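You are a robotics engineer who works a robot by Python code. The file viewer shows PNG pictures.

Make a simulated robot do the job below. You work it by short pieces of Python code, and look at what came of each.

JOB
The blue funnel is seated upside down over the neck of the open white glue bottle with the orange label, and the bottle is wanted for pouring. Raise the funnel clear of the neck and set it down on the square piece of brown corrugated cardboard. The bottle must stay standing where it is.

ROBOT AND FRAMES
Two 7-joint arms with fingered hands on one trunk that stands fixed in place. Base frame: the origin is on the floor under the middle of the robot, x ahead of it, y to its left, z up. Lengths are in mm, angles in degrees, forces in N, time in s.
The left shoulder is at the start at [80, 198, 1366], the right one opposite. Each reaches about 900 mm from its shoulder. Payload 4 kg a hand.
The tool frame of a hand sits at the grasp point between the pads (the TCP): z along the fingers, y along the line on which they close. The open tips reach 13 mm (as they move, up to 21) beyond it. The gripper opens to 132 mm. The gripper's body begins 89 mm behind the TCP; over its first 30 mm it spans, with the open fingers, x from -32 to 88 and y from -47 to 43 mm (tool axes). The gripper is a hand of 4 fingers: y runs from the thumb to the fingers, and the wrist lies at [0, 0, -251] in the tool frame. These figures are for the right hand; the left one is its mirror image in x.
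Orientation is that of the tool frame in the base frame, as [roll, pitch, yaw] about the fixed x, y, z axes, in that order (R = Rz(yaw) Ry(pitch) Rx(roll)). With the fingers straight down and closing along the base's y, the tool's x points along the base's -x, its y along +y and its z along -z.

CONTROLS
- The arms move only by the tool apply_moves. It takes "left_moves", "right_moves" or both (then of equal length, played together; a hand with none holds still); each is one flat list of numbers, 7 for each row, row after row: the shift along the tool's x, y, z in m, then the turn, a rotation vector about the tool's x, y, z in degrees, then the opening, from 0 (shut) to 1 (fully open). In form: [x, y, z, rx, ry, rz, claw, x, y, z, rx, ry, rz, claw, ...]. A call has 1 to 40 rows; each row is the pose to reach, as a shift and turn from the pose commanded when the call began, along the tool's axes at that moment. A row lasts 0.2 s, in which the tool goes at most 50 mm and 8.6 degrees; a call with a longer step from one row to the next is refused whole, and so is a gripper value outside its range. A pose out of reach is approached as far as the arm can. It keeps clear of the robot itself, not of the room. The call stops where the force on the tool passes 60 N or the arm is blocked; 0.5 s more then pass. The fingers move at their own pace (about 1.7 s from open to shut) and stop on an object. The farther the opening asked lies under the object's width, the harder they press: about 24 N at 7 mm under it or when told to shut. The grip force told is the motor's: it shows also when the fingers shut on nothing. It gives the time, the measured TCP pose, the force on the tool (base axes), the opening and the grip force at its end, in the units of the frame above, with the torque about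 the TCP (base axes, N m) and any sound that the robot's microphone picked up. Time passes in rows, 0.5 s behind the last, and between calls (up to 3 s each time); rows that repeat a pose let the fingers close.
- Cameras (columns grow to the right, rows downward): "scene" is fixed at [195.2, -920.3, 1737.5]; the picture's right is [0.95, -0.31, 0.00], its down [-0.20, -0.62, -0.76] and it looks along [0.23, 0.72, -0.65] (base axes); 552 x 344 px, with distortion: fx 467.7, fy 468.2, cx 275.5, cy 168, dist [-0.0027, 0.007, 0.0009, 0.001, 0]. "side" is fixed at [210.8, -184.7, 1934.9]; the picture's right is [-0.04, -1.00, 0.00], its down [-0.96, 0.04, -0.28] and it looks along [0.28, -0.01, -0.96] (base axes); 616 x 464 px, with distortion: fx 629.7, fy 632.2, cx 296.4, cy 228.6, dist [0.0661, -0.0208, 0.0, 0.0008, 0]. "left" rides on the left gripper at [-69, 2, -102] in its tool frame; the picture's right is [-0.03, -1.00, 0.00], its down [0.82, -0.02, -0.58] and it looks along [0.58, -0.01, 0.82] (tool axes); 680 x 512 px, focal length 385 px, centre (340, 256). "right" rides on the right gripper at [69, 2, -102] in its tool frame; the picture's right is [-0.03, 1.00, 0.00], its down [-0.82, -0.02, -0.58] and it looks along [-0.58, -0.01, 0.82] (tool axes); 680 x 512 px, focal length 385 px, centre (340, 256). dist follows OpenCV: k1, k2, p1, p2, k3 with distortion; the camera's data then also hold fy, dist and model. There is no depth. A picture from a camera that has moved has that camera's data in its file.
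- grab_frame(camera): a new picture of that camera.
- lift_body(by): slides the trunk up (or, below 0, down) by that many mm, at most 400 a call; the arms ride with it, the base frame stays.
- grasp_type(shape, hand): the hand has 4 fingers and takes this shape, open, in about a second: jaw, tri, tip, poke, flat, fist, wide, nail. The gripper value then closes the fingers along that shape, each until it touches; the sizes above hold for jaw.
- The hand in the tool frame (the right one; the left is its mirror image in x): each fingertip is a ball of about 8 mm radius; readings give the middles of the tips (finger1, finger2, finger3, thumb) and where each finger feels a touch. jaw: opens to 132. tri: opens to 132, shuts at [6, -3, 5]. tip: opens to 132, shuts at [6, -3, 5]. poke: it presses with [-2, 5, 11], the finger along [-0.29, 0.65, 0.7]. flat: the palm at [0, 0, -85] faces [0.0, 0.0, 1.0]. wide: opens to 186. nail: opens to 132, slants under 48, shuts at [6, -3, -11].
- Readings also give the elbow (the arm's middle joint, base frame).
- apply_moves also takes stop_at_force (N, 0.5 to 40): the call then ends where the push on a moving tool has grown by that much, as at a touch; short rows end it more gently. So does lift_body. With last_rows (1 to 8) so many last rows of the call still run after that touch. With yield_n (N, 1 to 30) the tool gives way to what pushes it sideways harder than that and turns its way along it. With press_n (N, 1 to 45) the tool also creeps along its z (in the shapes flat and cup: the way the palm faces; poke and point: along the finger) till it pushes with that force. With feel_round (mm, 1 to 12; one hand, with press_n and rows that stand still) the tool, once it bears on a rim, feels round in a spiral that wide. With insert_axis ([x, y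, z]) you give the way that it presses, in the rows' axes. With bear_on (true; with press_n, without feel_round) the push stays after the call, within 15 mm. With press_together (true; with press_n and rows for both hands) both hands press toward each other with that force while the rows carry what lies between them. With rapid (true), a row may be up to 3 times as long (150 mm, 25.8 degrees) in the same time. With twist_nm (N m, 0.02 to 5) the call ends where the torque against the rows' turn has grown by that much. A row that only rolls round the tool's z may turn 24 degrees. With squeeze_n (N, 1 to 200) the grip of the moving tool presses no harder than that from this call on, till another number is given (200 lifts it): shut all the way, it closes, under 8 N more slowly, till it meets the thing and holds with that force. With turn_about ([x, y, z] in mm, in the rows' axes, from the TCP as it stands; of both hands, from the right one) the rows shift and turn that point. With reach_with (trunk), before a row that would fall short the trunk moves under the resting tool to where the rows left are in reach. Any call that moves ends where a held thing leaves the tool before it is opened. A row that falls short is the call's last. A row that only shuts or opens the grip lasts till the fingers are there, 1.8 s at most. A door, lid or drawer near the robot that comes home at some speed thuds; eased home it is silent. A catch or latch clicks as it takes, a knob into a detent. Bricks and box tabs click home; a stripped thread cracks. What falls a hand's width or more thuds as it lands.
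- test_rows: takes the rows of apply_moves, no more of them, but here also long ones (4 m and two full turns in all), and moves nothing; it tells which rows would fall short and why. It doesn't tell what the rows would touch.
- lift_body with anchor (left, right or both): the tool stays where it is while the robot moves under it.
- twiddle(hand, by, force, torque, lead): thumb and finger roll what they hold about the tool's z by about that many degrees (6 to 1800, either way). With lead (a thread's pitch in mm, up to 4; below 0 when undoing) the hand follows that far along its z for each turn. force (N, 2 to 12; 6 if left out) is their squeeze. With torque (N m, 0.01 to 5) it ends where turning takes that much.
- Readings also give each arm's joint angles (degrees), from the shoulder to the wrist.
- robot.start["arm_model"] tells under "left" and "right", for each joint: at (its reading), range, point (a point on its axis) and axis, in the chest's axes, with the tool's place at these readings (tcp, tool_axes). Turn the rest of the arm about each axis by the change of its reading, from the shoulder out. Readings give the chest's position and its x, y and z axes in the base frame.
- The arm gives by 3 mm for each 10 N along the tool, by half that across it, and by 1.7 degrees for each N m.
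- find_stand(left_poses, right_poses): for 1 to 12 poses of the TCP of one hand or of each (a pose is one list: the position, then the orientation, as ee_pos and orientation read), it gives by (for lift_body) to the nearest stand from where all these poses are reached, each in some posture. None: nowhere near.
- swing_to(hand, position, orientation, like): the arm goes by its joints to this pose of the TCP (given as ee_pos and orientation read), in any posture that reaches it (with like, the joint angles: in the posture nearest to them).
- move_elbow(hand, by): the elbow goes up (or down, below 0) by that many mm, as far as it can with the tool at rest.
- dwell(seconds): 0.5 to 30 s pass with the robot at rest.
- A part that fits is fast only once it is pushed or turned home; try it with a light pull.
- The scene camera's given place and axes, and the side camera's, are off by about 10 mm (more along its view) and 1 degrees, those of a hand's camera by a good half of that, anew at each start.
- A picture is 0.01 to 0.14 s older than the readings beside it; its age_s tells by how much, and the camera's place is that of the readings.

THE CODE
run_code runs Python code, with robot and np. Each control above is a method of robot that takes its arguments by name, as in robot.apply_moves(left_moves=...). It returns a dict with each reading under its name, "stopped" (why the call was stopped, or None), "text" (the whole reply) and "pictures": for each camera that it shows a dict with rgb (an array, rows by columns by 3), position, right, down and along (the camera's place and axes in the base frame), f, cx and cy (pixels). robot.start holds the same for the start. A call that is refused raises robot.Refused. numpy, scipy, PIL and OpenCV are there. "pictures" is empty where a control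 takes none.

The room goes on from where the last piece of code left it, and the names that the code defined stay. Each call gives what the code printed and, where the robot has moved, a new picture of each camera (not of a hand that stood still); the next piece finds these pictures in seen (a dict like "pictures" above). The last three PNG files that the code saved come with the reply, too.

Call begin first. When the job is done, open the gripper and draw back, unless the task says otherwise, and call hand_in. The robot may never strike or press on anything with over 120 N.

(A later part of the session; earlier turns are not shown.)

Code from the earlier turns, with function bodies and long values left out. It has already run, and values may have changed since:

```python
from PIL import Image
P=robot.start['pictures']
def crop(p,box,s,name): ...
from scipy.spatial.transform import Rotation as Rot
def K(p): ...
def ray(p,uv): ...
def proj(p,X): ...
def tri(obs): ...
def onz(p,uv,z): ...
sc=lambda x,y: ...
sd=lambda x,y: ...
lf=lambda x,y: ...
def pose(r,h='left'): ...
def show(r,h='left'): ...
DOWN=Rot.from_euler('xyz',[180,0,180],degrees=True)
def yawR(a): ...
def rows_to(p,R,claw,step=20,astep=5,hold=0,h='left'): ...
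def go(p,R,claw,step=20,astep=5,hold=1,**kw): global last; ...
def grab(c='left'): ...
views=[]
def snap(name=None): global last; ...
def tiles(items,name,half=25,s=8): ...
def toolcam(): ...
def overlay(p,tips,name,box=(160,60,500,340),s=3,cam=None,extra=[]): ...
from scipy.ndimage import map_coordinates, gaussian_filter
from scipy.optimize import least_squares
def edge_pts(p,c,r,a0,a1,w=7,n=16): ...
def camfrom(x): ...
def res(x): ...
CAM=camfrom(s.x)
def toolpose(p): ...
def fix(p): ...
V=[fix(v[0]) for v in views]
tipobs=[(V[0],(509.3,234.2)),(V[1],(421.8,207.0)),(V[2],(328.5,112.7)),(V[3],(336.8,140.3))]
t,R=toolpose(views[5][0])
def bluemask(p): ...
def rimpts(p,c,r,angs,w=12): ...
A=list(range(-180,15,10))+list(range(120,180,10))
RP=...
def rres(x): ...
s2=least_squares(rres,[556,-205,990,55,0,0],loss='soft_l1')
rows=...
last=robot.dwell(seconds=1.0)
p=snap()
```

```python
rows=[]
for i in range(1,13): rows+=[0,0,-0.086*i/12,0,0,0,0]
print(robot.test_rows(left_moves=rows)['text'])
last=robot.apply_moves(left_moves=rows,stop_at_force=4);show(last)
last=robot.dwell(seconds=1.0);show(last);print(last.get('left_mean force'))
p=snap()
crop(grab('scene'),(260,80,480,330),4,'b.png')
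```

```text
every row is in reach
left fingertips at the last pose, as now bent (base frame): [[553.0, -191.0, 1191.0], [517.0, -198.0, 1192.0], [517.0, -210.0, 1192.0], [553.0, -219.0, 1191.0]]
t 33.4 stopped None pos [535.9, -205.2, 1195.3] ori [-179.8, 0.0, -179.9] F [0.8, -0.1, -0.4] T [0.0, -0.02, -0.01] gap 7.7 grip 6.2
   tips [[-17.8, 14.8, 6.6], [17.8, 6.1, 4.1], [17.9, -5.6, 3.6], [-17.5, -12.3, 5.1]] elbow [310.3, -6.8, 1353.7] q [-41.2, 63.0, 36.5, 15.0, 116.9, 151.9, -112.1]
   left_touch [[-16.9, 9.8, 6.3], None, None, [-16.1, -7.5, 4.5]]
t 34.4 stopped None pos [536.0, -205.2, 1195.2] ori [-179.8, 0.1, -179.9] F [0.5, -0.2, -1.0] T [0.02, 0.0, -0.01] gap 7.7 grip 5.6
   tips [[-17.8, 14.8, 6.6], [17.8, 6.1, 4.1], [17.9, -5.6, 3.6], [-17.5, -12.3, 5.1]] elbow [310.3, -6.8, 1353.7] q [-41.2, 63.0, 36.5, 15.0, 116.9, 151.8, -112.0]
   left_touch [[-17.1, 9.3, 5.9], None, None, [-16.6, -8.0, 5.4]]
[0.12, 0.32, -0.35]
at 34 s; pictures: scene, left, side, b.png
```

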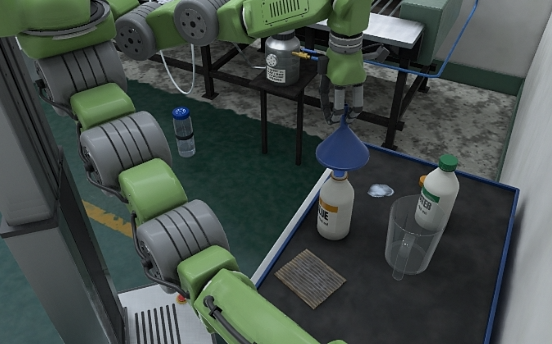

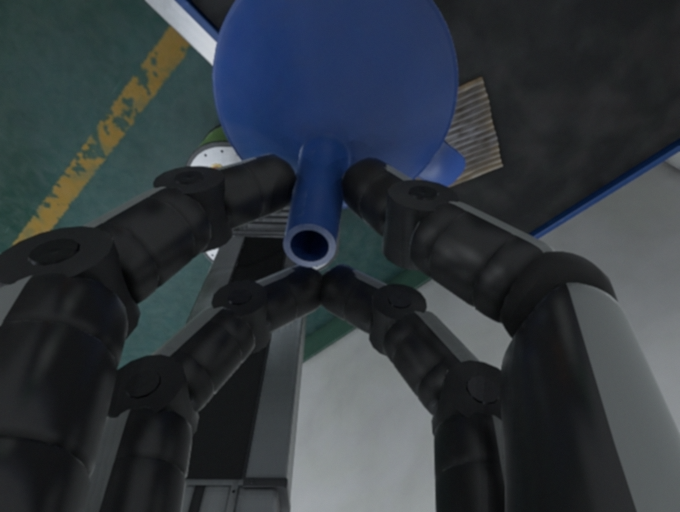

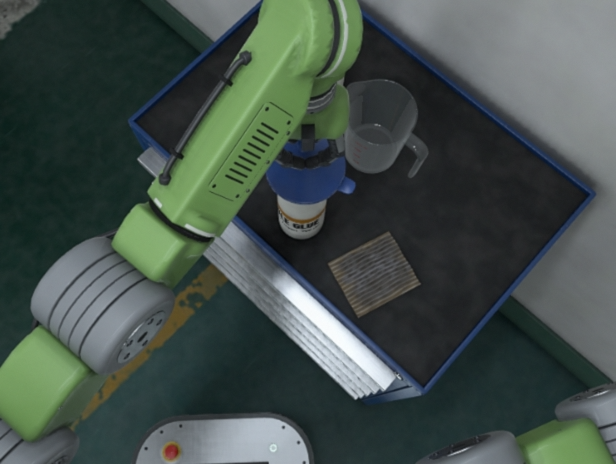

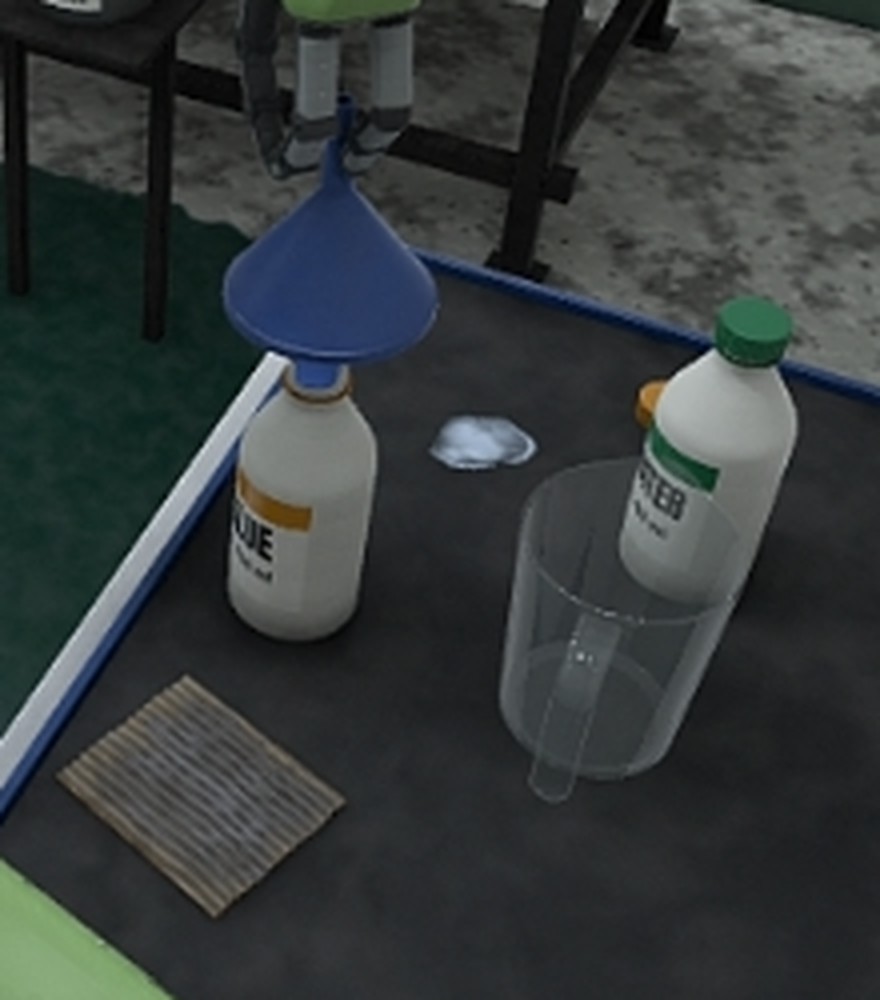

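```python
c2,_=tri([(V[0],(549,150)),(V[1],(510,128.5)),(V[2],(476,78.5)),(V[3],(491.5,85.5)),(V[4],(501,91)),(V[5],(517.5,103))])
c4,_=tri([(V[0],(474.3,245)),(V[1],(436,234.5)),(V[2],(401,201)),(V[3],(408,217)),(V[4],(410.5,230)),(V[5],(415,250.5))])
CC=(c2+c4)/2;print(c2,c4,CC)
def funnel_fit(p,c,r,tipuv,Rr=57.1,L=118):
    # funnel pose in the tool frame from rim outline and spout tip
    pts=rimpts(p,c,r,list(range(-180,15,8))+list(range(150,180,8)),w=10)
    def rs(x):
        n=np.array([x[3],x[4],-1.]);n/=np.linalg.norm(n);o=[]
        for u in pts:
            a,v=ray(CAM,u);Y=a+v*((x[:3]-a)@n)/(v@n);o.append(np.linalg.norm(Y-x[:3])-Rr)
        o+=list((proj(CAM,x[:3]+L*n)[0]-tipuv)/1.5)
        g=x[:3]+n*(5-x[2])/n[2];o.append((g[0]+17)/0.7)
        return np.array(o)
    s=least_squares(rs,[-18,0,100,0,0],loss='soft_l1');return s.x,np.median(abs(rs(s.x)))
print(funnel_fit(views[7][0],(332,88),123,(317,246.5)))
fx,e=funnel_fit(views[-1][0],(336,88),123,(309.5,245));print(fx,e)
t,R=pose(last);off=R.apply(fx[:3]);print(off)
tgt=np.r_[CC[:2]-off[:2],1185]
print(tgt,robot.test_rows(left_moves=rows_to(tgt,DOWN,0,step=10))['text'])
```

```text
[ 528.2 -365.7  849.6] [ 378.7 -299.1  856.7] [ 453.45 -332.4   853.15]
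(array([-1.98433264e+01, -1.16096687e+00,  9.59679700e+01,  3.17902008e-02,
        1.79585674e-02]), np.float64(0.0961635493818207))
[-1.93442117e+01 -2.63996704e+00  9.65385079e+01  2.78764294e-02
  4.51108397e-02] 0.14104248040369782
[ 19.51782254  -2.94287271 -96.49479557]
[ 433.93217746 -329.45712729 1185.        ] every row is in reach
left fingertips at the last pose, as now bent (base frame): [[451.0, -313.0, 1179.0], [415.0, -322.0, 1182.0], [415.0, -334.0, 1182.0], [451.0, -341.0, 1180.0]]
at 34 s; pictures: scene, side
```

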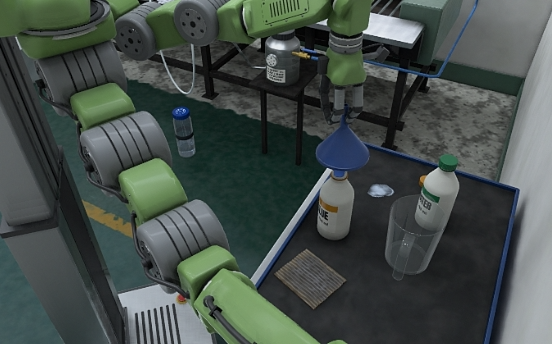

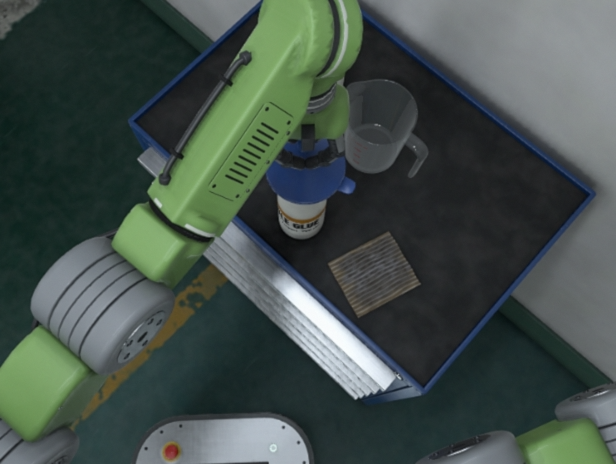

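```python
def smooth(p,R,claw,n,hold=1,**kw):
    global last
    p0,R0=pose(last);d=R0.inv().apply(np.array(p,float)-p0);rv=(R0.inv()*R).as_rotvec(degrees=True);rows=[]
    for i in list(range(1,n+1))+[n]*hold:
        s=0.5-0.5*np.cos(np.pi*i/n);rows+=list(d*s/1000)+list(rv*s)+[claw]
    last=robot.apply_moves(left_moves=[float(x) for x in rows],**kw);show(last)
smooth(tgt,DOWN,0,20)
p=snap();print(funnel_fit(p,(336,88),123,(309.5,245)))
for z in (1100,1050,1000): print(z,robot.test_rows(left_moves=rows_to((tgt[0],tgt[1],z),DOWN,0,step=15))['text'])
```

```text
t 39.4 stopped None pos [431.3, -329.1, 1185.2] ori [179.8, -0.3, 180.0] F [-0.3, -0.3, 0.6] T [0.01, 0.0, 0.02] gap 7.6 grip 6.1
   tips [[-17.8, 14.8, 6.6], [17.8, 6.1, 4.1], [17.9, -5.6, 3.6], [-17.5, -12.3, 5.1]] elbow [266.1, -76.9, 1361.4] q [-56.1, 75.5, 14.0, 22.2, 121.9, 145.6, -92.2]
   left_touch [[-17.5, 9.7, 5.9], None, None, [-17.0, -7.4, 5.0]]
(array([-1.93339248e+01, -2.71248392e+00,  9.62637051e+01,  2.65052976e-02,
        4.56128099e-02]), np.float64(0.1487669669713334))
1100 every row is in reach
left fingertips at the last pose, as now bent (base frame): [[453.0, -314.0, 1094.0], [417.0, -322.0, 1096.0], [417.0, -334.0, 1096.0], [453.0, -342.0, 1095.0]]
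1050 every row is in reach
left fingertips at the last pose, as now bent (base frame): [[453.0, -313.0, 1044.0], [417.0, -322.0, 1046.0], [417.0, -334.0, 1046.0], [453.0, -341.0, 1045.0]]
1000 every row is in reach
left fingertips at the last pose, as now bent (base frame): [[453.0, -313.0, 994.0], [417.0, -322.0, 996.0], [417.0, -334.0, 996.0], [453.0, -341.0, 995.0]]
at 39 s; pictures: scene, left, side
```

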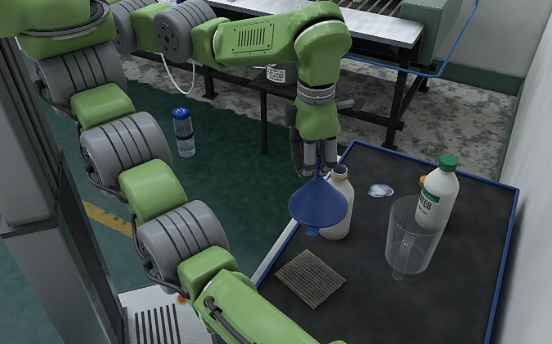

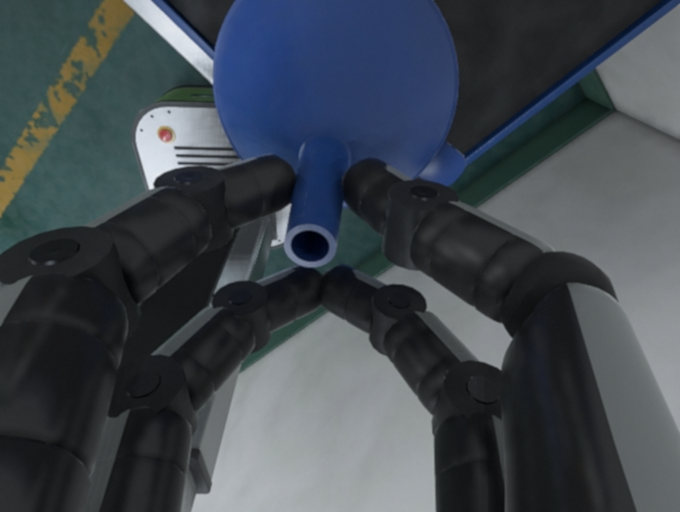

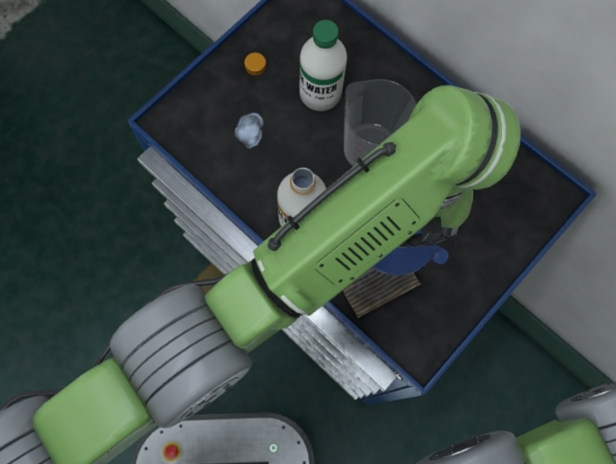

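```python
smooth((432,-329.5,1100),DOWN,0,12)
last=robot.lift_body(by=-115,stop_at_force=5);show(last);show(last,'right')
p=snap();fx,e=funnel_fit(p,(336,88),123,(309.5,245));print(fx,e)
t,R=toolpose(p);print(t,t+R.apply(fx[:3]),CC)
crop(grab('scene'),(240,150,400,330),6,'a.png')
crop(grab('side'),(290,190,470,350),6,'b.png')
```

```text
t 42.1 stopped None pos [431.9, -328.2, 1100.1] ori [179.8, -0.3, 180.0] F [0.3, -0.2, -0.5] T [-0.03, 0.0, -0.01] gap 7.6 grip 5.9
   tips [[-17.8, 14.8, 6.6], [17.8, 6.1, 4.1], [17.9, -5.6, 3.6], [-17.5, -12.3, 5.1]] elbow [260.8, -69.5, 1299.6] q [-56.1, 67.0, 9.4, 30.8, 128.5, 136.8, -85.6]
   left_touch [[-16.7, 8.8, 5.5], None, None, [-17.4, -7.9, 4.7]]
t 49.9 stopped None pos [433.2, -328.2, 985.1] ori [179.8, -0.3, -179.9] F [-0.3, -0.1, -1.3] T [-0.02, 0.0, -0.03] gap 7.7 grip 5.9
   tips [[-17.8, 14.8, 6.6], [17.8, 6.1, 4.1], [17.9, -5.6, 3.6], [-17.5, -12.3, 5.1]] elbow [264.0, -73.3, 1185.0] q [-56.0, 67.6, 8.9, 31.0, 128.3, 137.1, -85.8]
   left_touch [[-16.4, 8.7, 6.5], None, None, [-17.3, -7.2, 4.8]]
t 49.9 stopped None pos [282.4, -784.1, 986.0] ori [179.9, 0.1, -180.0] F [0.1, -0.5, 0.1] T [0.0, -0.02, 0.0] gap 131.8 grip 0.0
   tips [[18.2, 73.4, 4.7], [-18.2, 74.0, 4.2], [-18.0, -73.3, 4.4], [17.4, -73.9, 4.8]] elbow [184.6, -504.0, 1144.1] q [71.1, 70.4, -8.7, 53.1, 115.9, 152.8, -45.2]
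   left_touch [[-16.4, 8.7, 6.5], None, None, [-17.3, -7.2, 4.8]]
[-1.98849566e+01 -2.88451763e+00  9.62280751e+01  3.13610065e-02
  4.70365961e-02] 0.08401998572991687
[ 433.96893783 -330.10343164  984.919343  ] [ 453.53887851 -332.88384595  888.62364688] [ 453.45 -332.4   853.15]
at 50 s; pictures: scene, right, left, side, a.png, b.png
```

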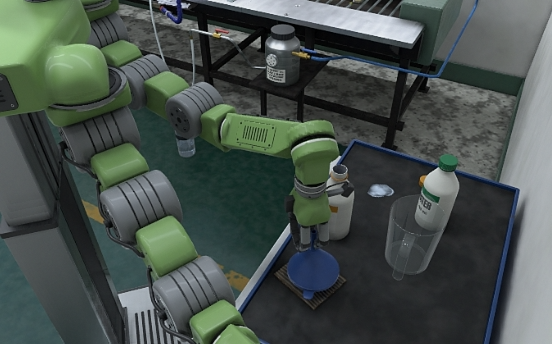

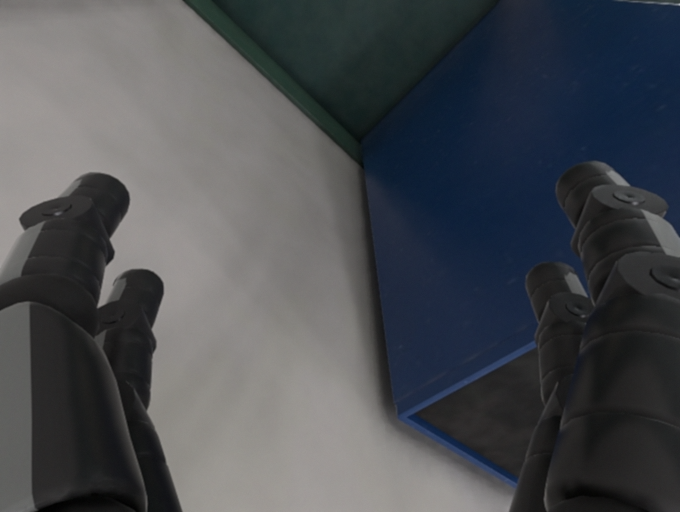

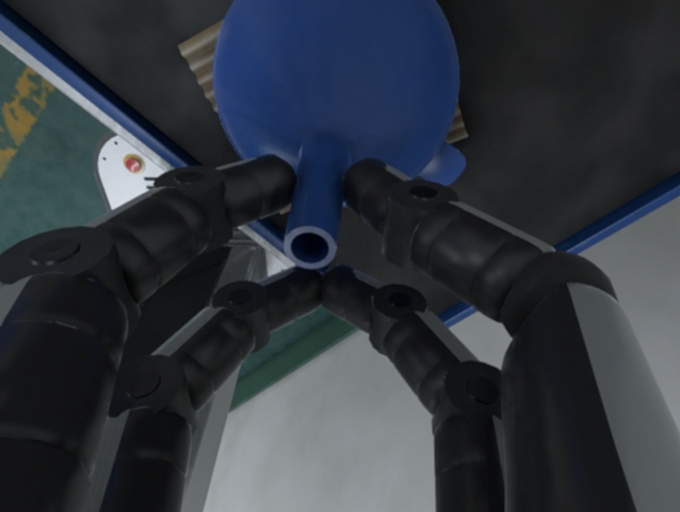

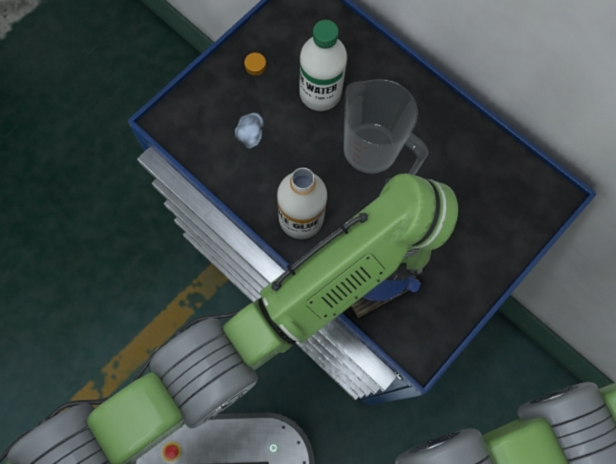

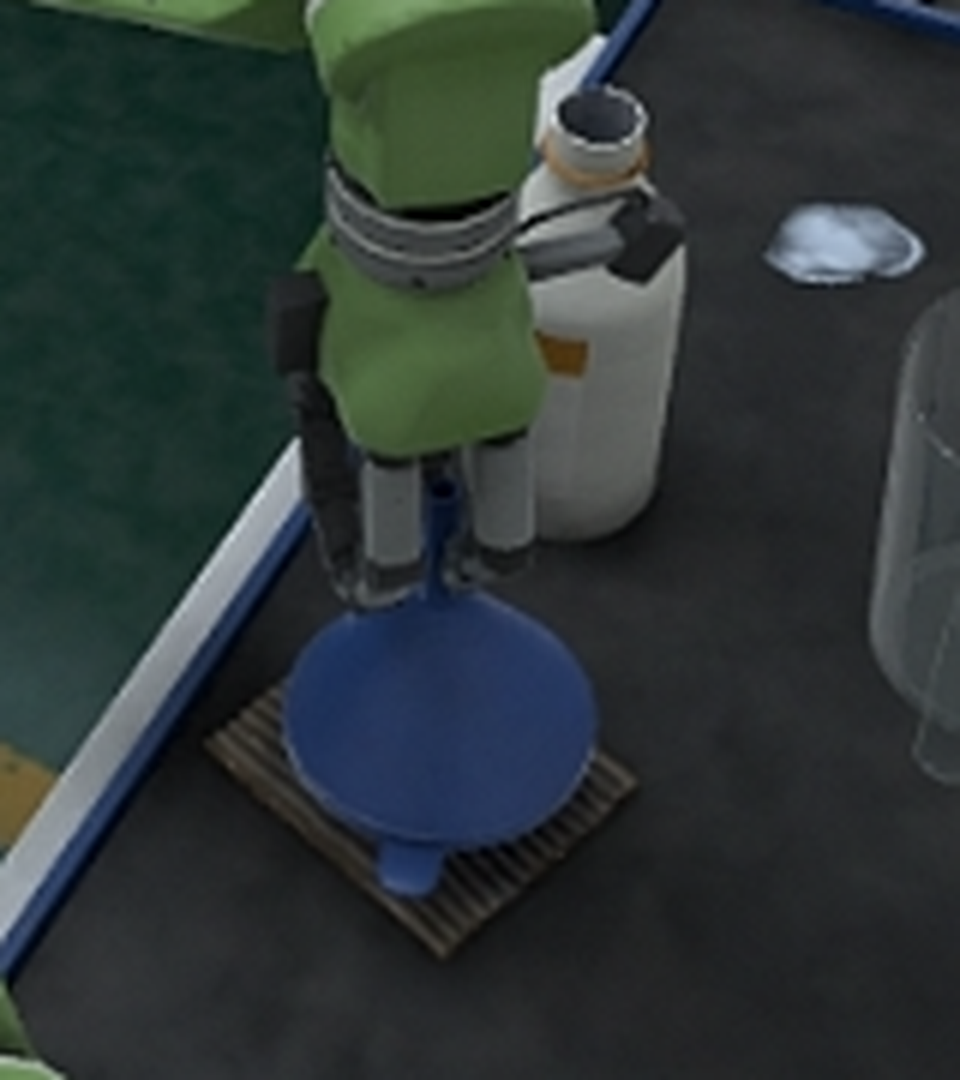

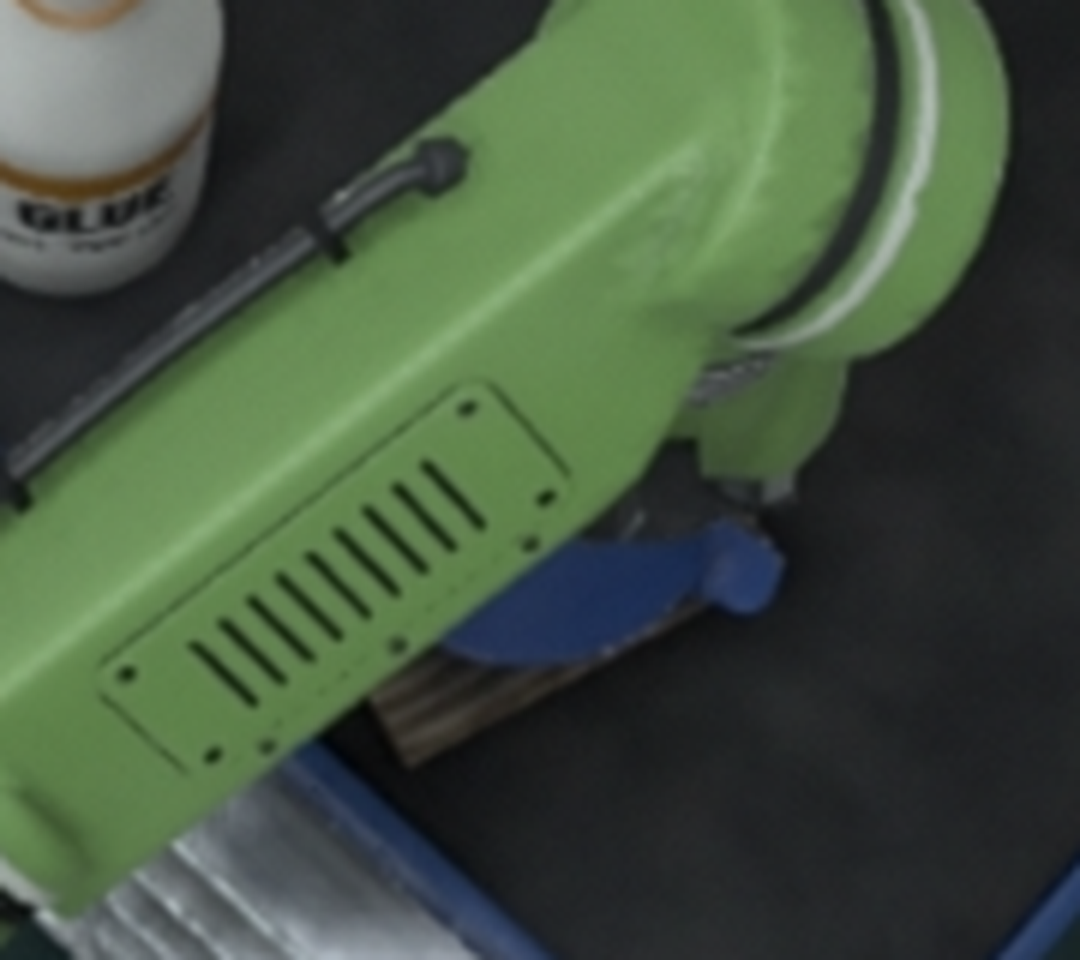

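```python
pf=fix(p)
a=onz(pf,(178,45),853);b=onz(pf,(468,137),853);print(a,b,(a+b)/2,np.linalg.norm(a-b))
t,R=toolpose(p);n=np.array([fx[3],fx[4],-1]);n/=np.linalg.norm(n);nb=R.apply(n);print(nb)
ax=np.cross(nb,[0,0,1]);dR=Rot.from_rotvec(ax*0.85)
cen=((a+b)/2+CC)/2
rimnow=t+R.apply(fx[:3]);Rn=dR*R
tn=np.r_[cen[:2],870]-Rn.apply(fx[:3])
d=R.inv().apply(tn-t);rv=(R.inv()*Rn).as_rotvec(degrees=True);print(d,rv)
rows=[]
for i in range(1,9): rows+=list(d*i/8000)+list(rv*i/8)+[0]
rows=[float(x) for x in rows]
print(robot.test_rows(left_moves=rows)['text'])
```

```text
[ 470.26930807 -251.62824005  853.        ] [ 427.28354145 -412.21606472  853.        ] [ 448.77642476 -331.92215239  853.        ] 166.24146764006963
[-0.02800857  0.04551964  0.99857072]
[ 0.06254288 -3.04040527 18.14545756] [-2.21403477  1.36864642 -0.00505789]
every row is in reach
left fingertips at the last pose, as now bent (base frame): [[451.0, -316.0, 961.0], [415.0, -325.0, 964.0], [415.0, -337.0, 963.0], [451.0, -344.0, 961.0]]
at 50 s; pictures: scene, side
```

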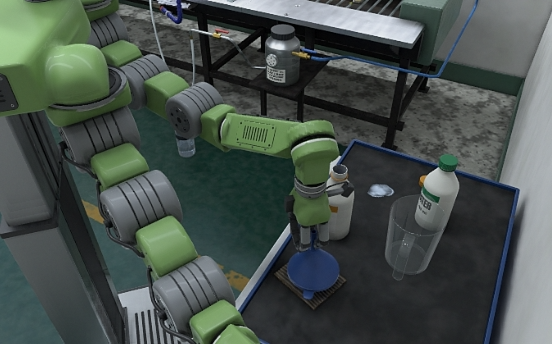

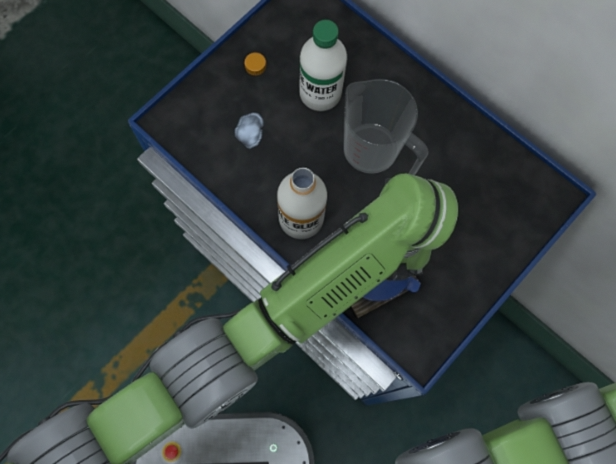

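```python
last=robot.apply_moves(left_moves=rows+rows[-7:],stop_at_force=3);show(last)
p=snap();fx,e=funnel_fit(p,(336,88),123,(309.5,245));print(fx,e)
t,R=toolpose(p);print(t,t+R.apply(fx[:3]),R.apply([fx[3],fx[4],-1]))
crop(grab('scene'),(250,210,380,330),7,'a.png')
```

```text
t 51.9 stopped None pos [432.9, -331.4, 966.9] ori [177.6, -1.4, 179.7] F [0.5, 0.8, -0.9] T [-0.01, 0.02, 0.01] gap 8.0 grip 7.3
   tips [[-18.0, 13.6, 5.9], [17.8, 6.1, 4.1], [17.9, -5.6, 3.6], [-17.5, -12.3, 5.1]] elbow [267.5, -84.6, 1206.8] q [-56.3, 78.6, -3.6, 23.8, 135.0, 126.6, -78.7]
   left_touch [[-16.9, 9.2, 5.5], None, None, [-17.4, -8.7, 4.7]]
[-1.97810209e+01 -4.02790996e+00  9.62289546e+01  3.07152952e-02
  5.68299637e-02] 0.06562735041124412
[ 434.80778648 -331.46913936  967.04303939] [ 452.20034906 -331.55471619  870.2700267 ] [-0.00587525  0.01516037  1.00195245]
at 52 s; pictures: scene, left, side, a.png
```

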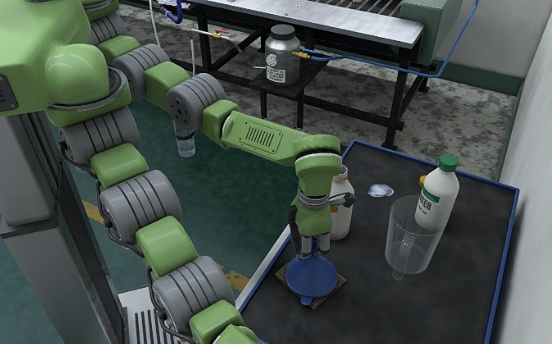

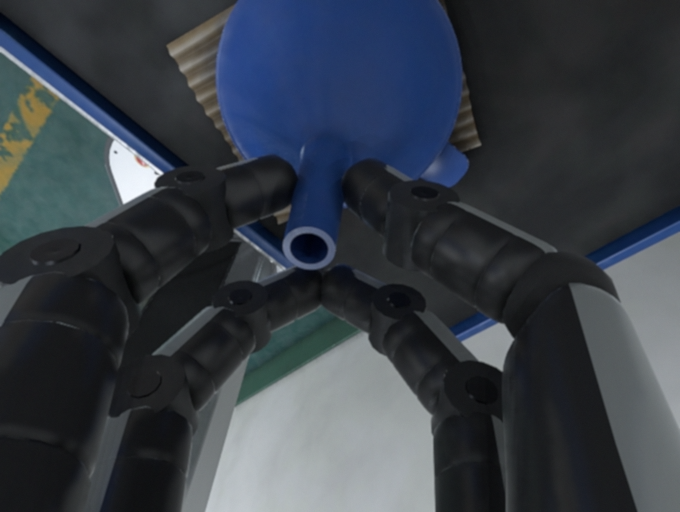

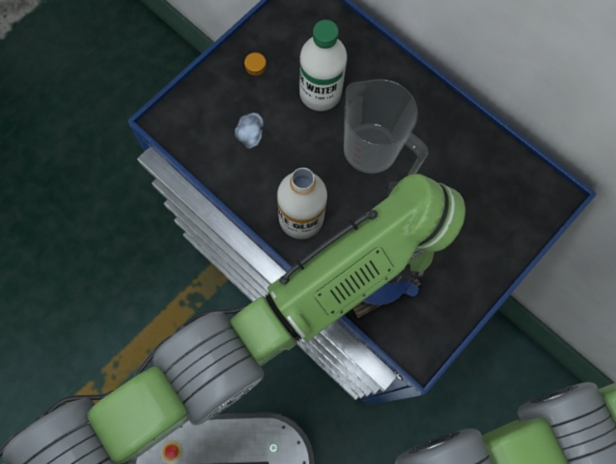

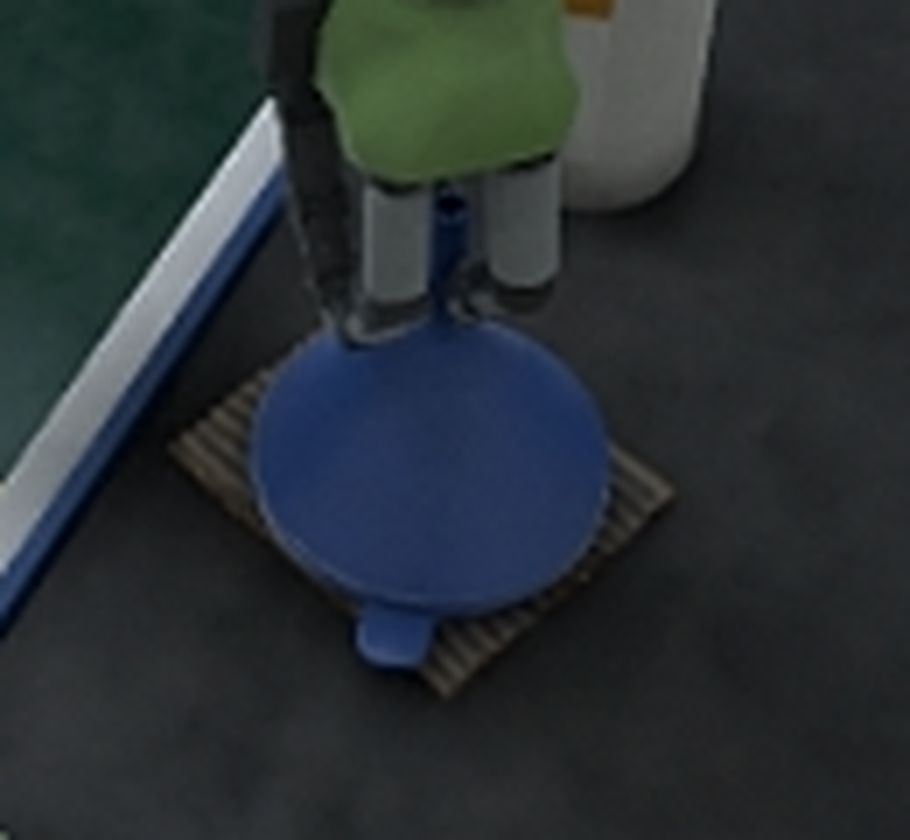

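```python
pf=fix(p)
a=onz(pf,(167,45),853);b=onz(pf,(481,146),853);print(a,b,(a+b)/2,np.linalg.norm(a-b))
cen=(a+b)/2;rimnow=t+R.apply(fx[:3]);dxy=np.clip((cen-rimnow)[:2]*0.7,-3,3);print(dxy)
rows=[]
for i in range(1,29): rows+=list(R.inv().apply([*(dxy*min(1,i/4)),-1.0*i])/1000)+[0,0,0,0]
rows=[float(x) for x in rows]
tr=robot.test_rows(left_moves=rows)['text'];print(tr)
if tr.startswith('every'):
    last=robot.apply_moves(left_moves=rows,stop_at_force=2);show(last)
    last=robot.dwell(seconds=1);show(last);print(last['left_mean force'])
    p=snap();fx,e=funnel_fit(p,(336,88),123,(309.5,245));print(fx,e)
    t,R=toolpose(p);print(t,t+R.apply(fx[:3]),R.apply([fx[3],fx[4],-1]))
    crop(grab('scene'),(250,210,380,330),7,'a.png')
```

```text
[ 470.58763955 -248.68593807  853.        ] [ 427.44273634 -409.78293489  853.        ] [ 449.01518794 -329.23443648  853.        ] 166.77447363596008
[-2.22961278  1.62419579]
every row is in reach
left fingertips at the last pose, as now bent (base frame): [[449.0, -316.0, 933.0], [413.0, -324.0, 936.0], [413.0, -336.0, 935.0], [449.0, -343.0, 933.0]]
t 54.5 stopped stopped in row 10 (left hand): the force on the tool changed by as much as was asked; the commanded pose now lies on the row's line, as far along as the tool got pos [430.9, -331.0, 960.4] ori [177.7, -1.4, 179.8] F [-0.3, 1.6, 1.1] T [0.0, -0.02, -0.01] gap 8.6 grip 8.6
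   tips [[-18.0, 13.6, 5.9], [17.8, 6.1, 4.1], [17.9, -5.6, 3.6], [-17.9, -13.1, 3.2]] elbow [265.7, -83.4, 1190.7] q [-56.4, 74.9, -0.9, 26.1, 133.8, 128.5, -79.9]
   left_touch [[-16.5, 8.9, 6.4], None, None, [-17.4, -7.4, 4.9]]
t 55.5 stopped None pos [430.8, -331.0, 960.4] ori [177.7, -1.4, 179.8] F [-0.2, 0.1, 0.5] T [-0.01, -0.01, 0.02] gap 8.6 grip 8.8
   tips [[-18.0, 13.6, 5.9], [17.8, 6.1, 4.1], [17.9, -5.6, 3.6], [-17.9, -13.1, 3.2]] elbow [265.7, -83.4, 1190.7] q [-56.4, 75.0, -1.0, 26.1, 133.8, 128.5, -79.9]
   left_touch [[-17.2, 8.5, 6.5], None, None, [-17.3, -6.9, 5.2]]
[0.22, 0.31, 0.95]
[-1.93061310e+01 -3.14654580e+00  9.58430047e+01  2.43665907e-02
  4.90602556e-02] 0.13385412957993179
[ 432.75551565 -329.51964154  959.76558721] [ 449.92308433 -328.88265924  863.46720801] [-0.00200268  0.00867093  1.00145966]
at 55 s; pictures: scene, left, side, a.png
```

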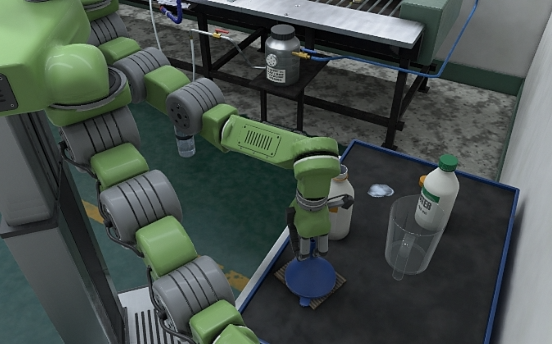

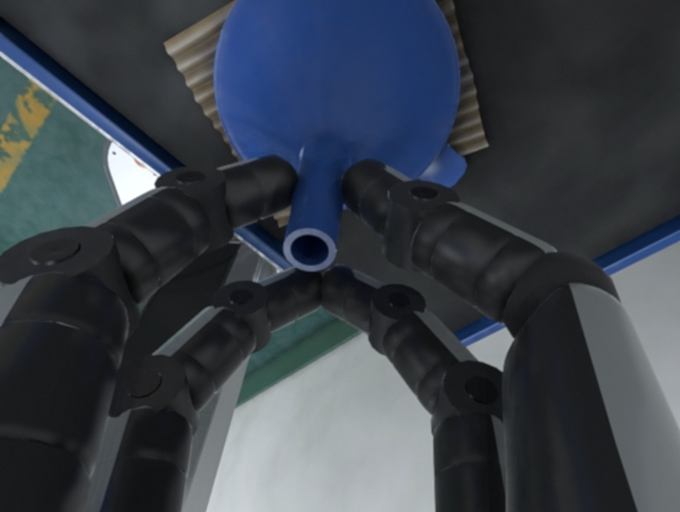

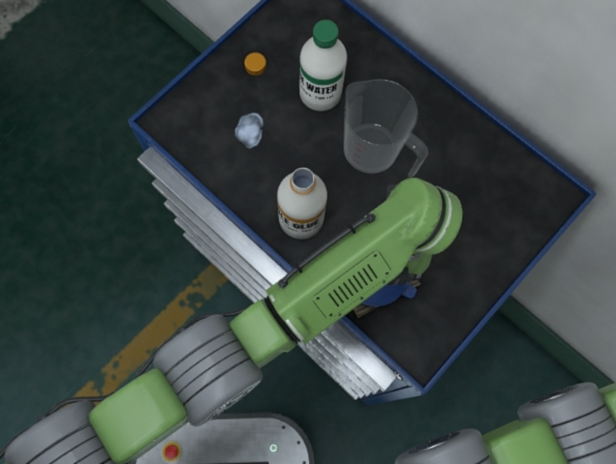

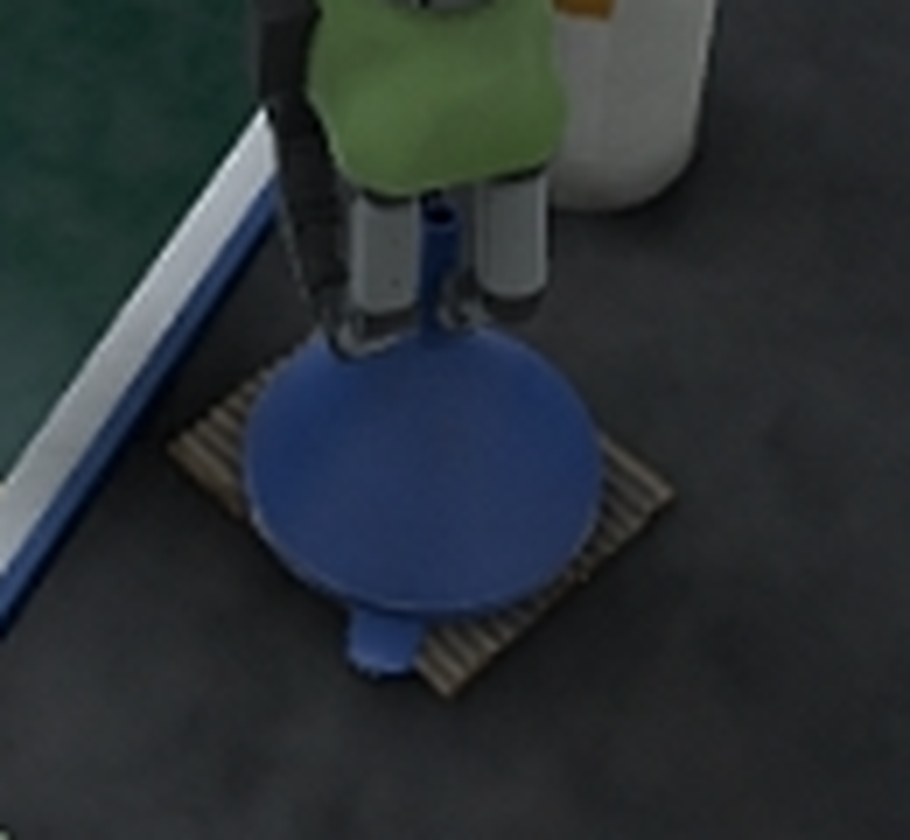

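```python
last=robot.apply_moves(left_moves=[0,0,0,0,0,0,0.16]*2);show(last)
last=robot.apply_moves(left_moves=[0,0,0,0,0,0,0.4]*3);show(last)
p=snap();fx,e=funnel_fit(p,(336,88),123,(309.5,245));print(fx,e)
crop(grab('scene'),(250,210,380,330),7,'a.png')
```

```text
t 56.8 stopped None pos [430.8, -331.1, 960.1] ori [177.7, -1.4, 179.8] F [0.0, -0.1, 0.4] T [0.0, -0.02, -0.01] gap 21.5 grip 0.1
   tips [[-17.7, 19.0, 4.7], [18.4, 17.9, 5.6], [17.2, -17.6, 5.3], [-17.6, -18.5, 5.3]] elbow [265.7, -83.4, 1190.7] q [-56.4, 74.9, -0.9, 26.1, 133.8, 128.5, -79.9]
t 58.0 stopped None pos [430.8, -331.1, 960.2] ori [177.7, -1.4, 179.8] F [0.0, -1.2, 0.9] T [0.0, -0.04, 0.02] gap 53.0 grip 0.0
   tips [[-17.8, 34.0, 5.1], [17.2, 33.6, 4.8], [18.1, -33.8, 5.5], [-17.9, -33.8, 5.0]] elbow [265.7, -83.4, 1190.7] q [-56.4, 74.9, -0.9, 26.1, 133.8, 128.5, -79.9]
[-1.92911691e+01 -3.13346646e+00  9.58191414e+01  2.41218876e-02
  4.89512224e-02] 0.09901020091050228
at 58 s; pictures: scene, left, side, a.png
```

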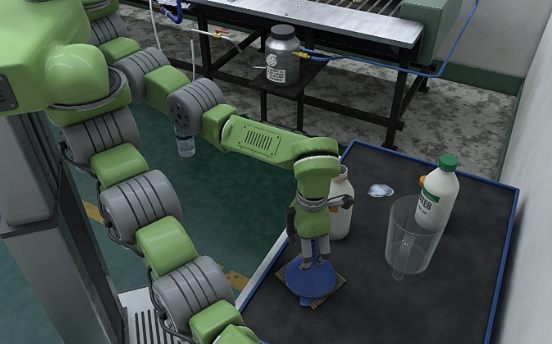

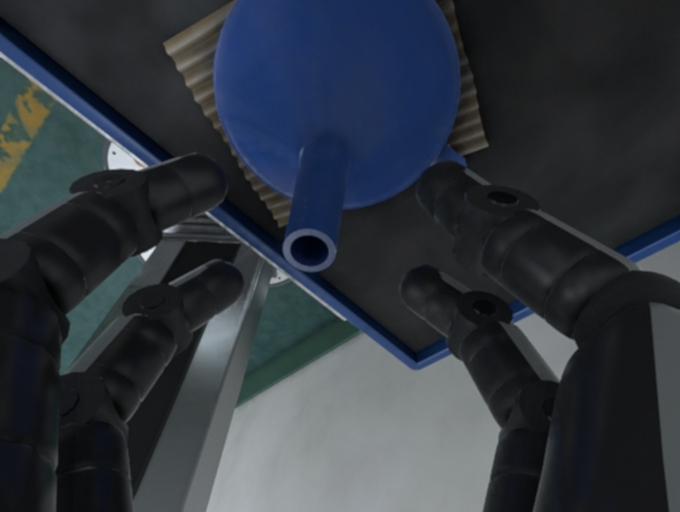

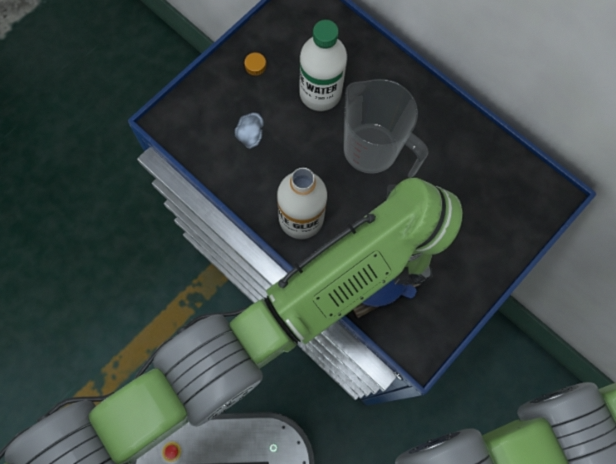

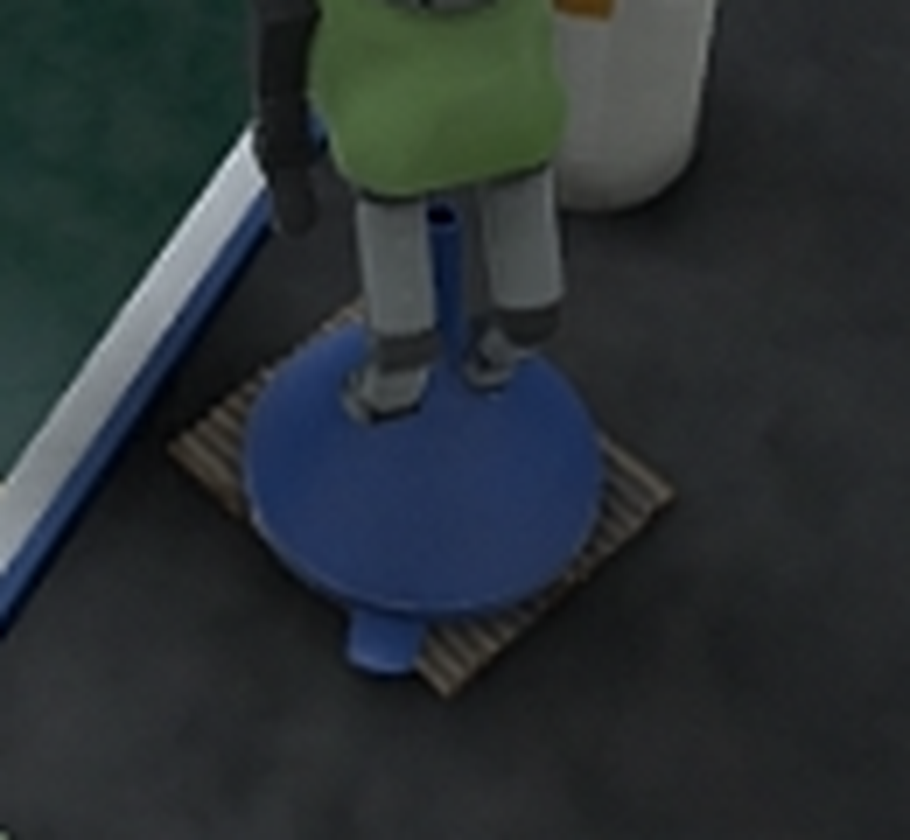

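```python
last=robot.lift_body(by=115);show(last)
smooth((431,-328,1200),DOWN,1,12)
tr=robot.test_rows(left_moves=rows_to((620,-70,1255),DOWN,1))['text'];print(tr)
if tr.startswith('every'): smooth((620,-70,1255),DOWN,1,20)
last=robot.dwell(seconds=2)
s1=grab('scene');s2=grab('side')
def pair(a,b,box,s,name):
    ims=[np.array(Image.fromarray(q['rgb']).crop(box).resize(((box[2]-box[0])*s,(box[3]-box[1])*s),Image.LANCZOS)) for q in (a,b)]
    Image.fromarray(np.hstack(ims)).save(name)
pair(P['scene'],s1,(260,130,480,330),3,'a.png');pair(P['side'],s2,(220,10,450,330),3,'b.png')
```

```text
t 60.0 stopped None pos [431.4, -330.8, 1073.7] ori [177.7, -1.5, 179.8] F [-0.7, -0.5, 0.0] T [0.0, 0.03, 0.02] gap 53.0 grip 0.0
   tips [[-17.8, 34.0, 5.1], [17.2, 33.6, 4.8], [18.1, -33.8, 5.5], [-17.9, -33.8, 5.0]] elbow [265.0, -79.5, 1311.7] q [-56.4, 75.4, -2.1, 26.6, 134.0, 128.3, -79.8]
t 63.0 stopped None pos [430.4, -326.4, 1200.7] ori [179.8, 0.0, 179.9] F [-0.8, -0.4, 0.9] T [-0.01, 0.01, 0.04] gap 131.0 grip 0.1
   tips [[-18.4, 74.6, 6.4], [18.0, 74.2, 5.2], [18.3, -74.0, 5.4], [-17.4, -73.8, 5.2]] elbow [263.4, -74.9, 1370.8] q [-56.3, 76.6, 16.1, 19.8, 120.1, 147.5, -93.8]
every row is in reach
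left fingertips at the last pose, as now bent (base frame): [[638.0, 4.0, 1249.0], [602.0, 4.0, 1250.0], [602.0, -144.0, 1250.0], [638.0, -144.0, 1250.0]]
t 67.9 stopped None pos [619.9, -70.3, 1255.2] ori [179.8, 0.0, 180.0] F [-0.9, 0.0, -0.6] T [-0.03, -0.03, 0.01] gap 131.0 grip 0.1
   tips [[-18.4, 74.6, 6.4], [18.0, 74.2, 5.2], [18.3, -74.0, 5.4], [-17.4, -73.8, 5.2]] elbow [355.5, 62.8, 1408.4] q [-26.3, 74.1, 35.9, 5.9, 113.0, 155.9, -130.8]
at 70 s; pictures: scene, right, left, side, a.png, b.png
```

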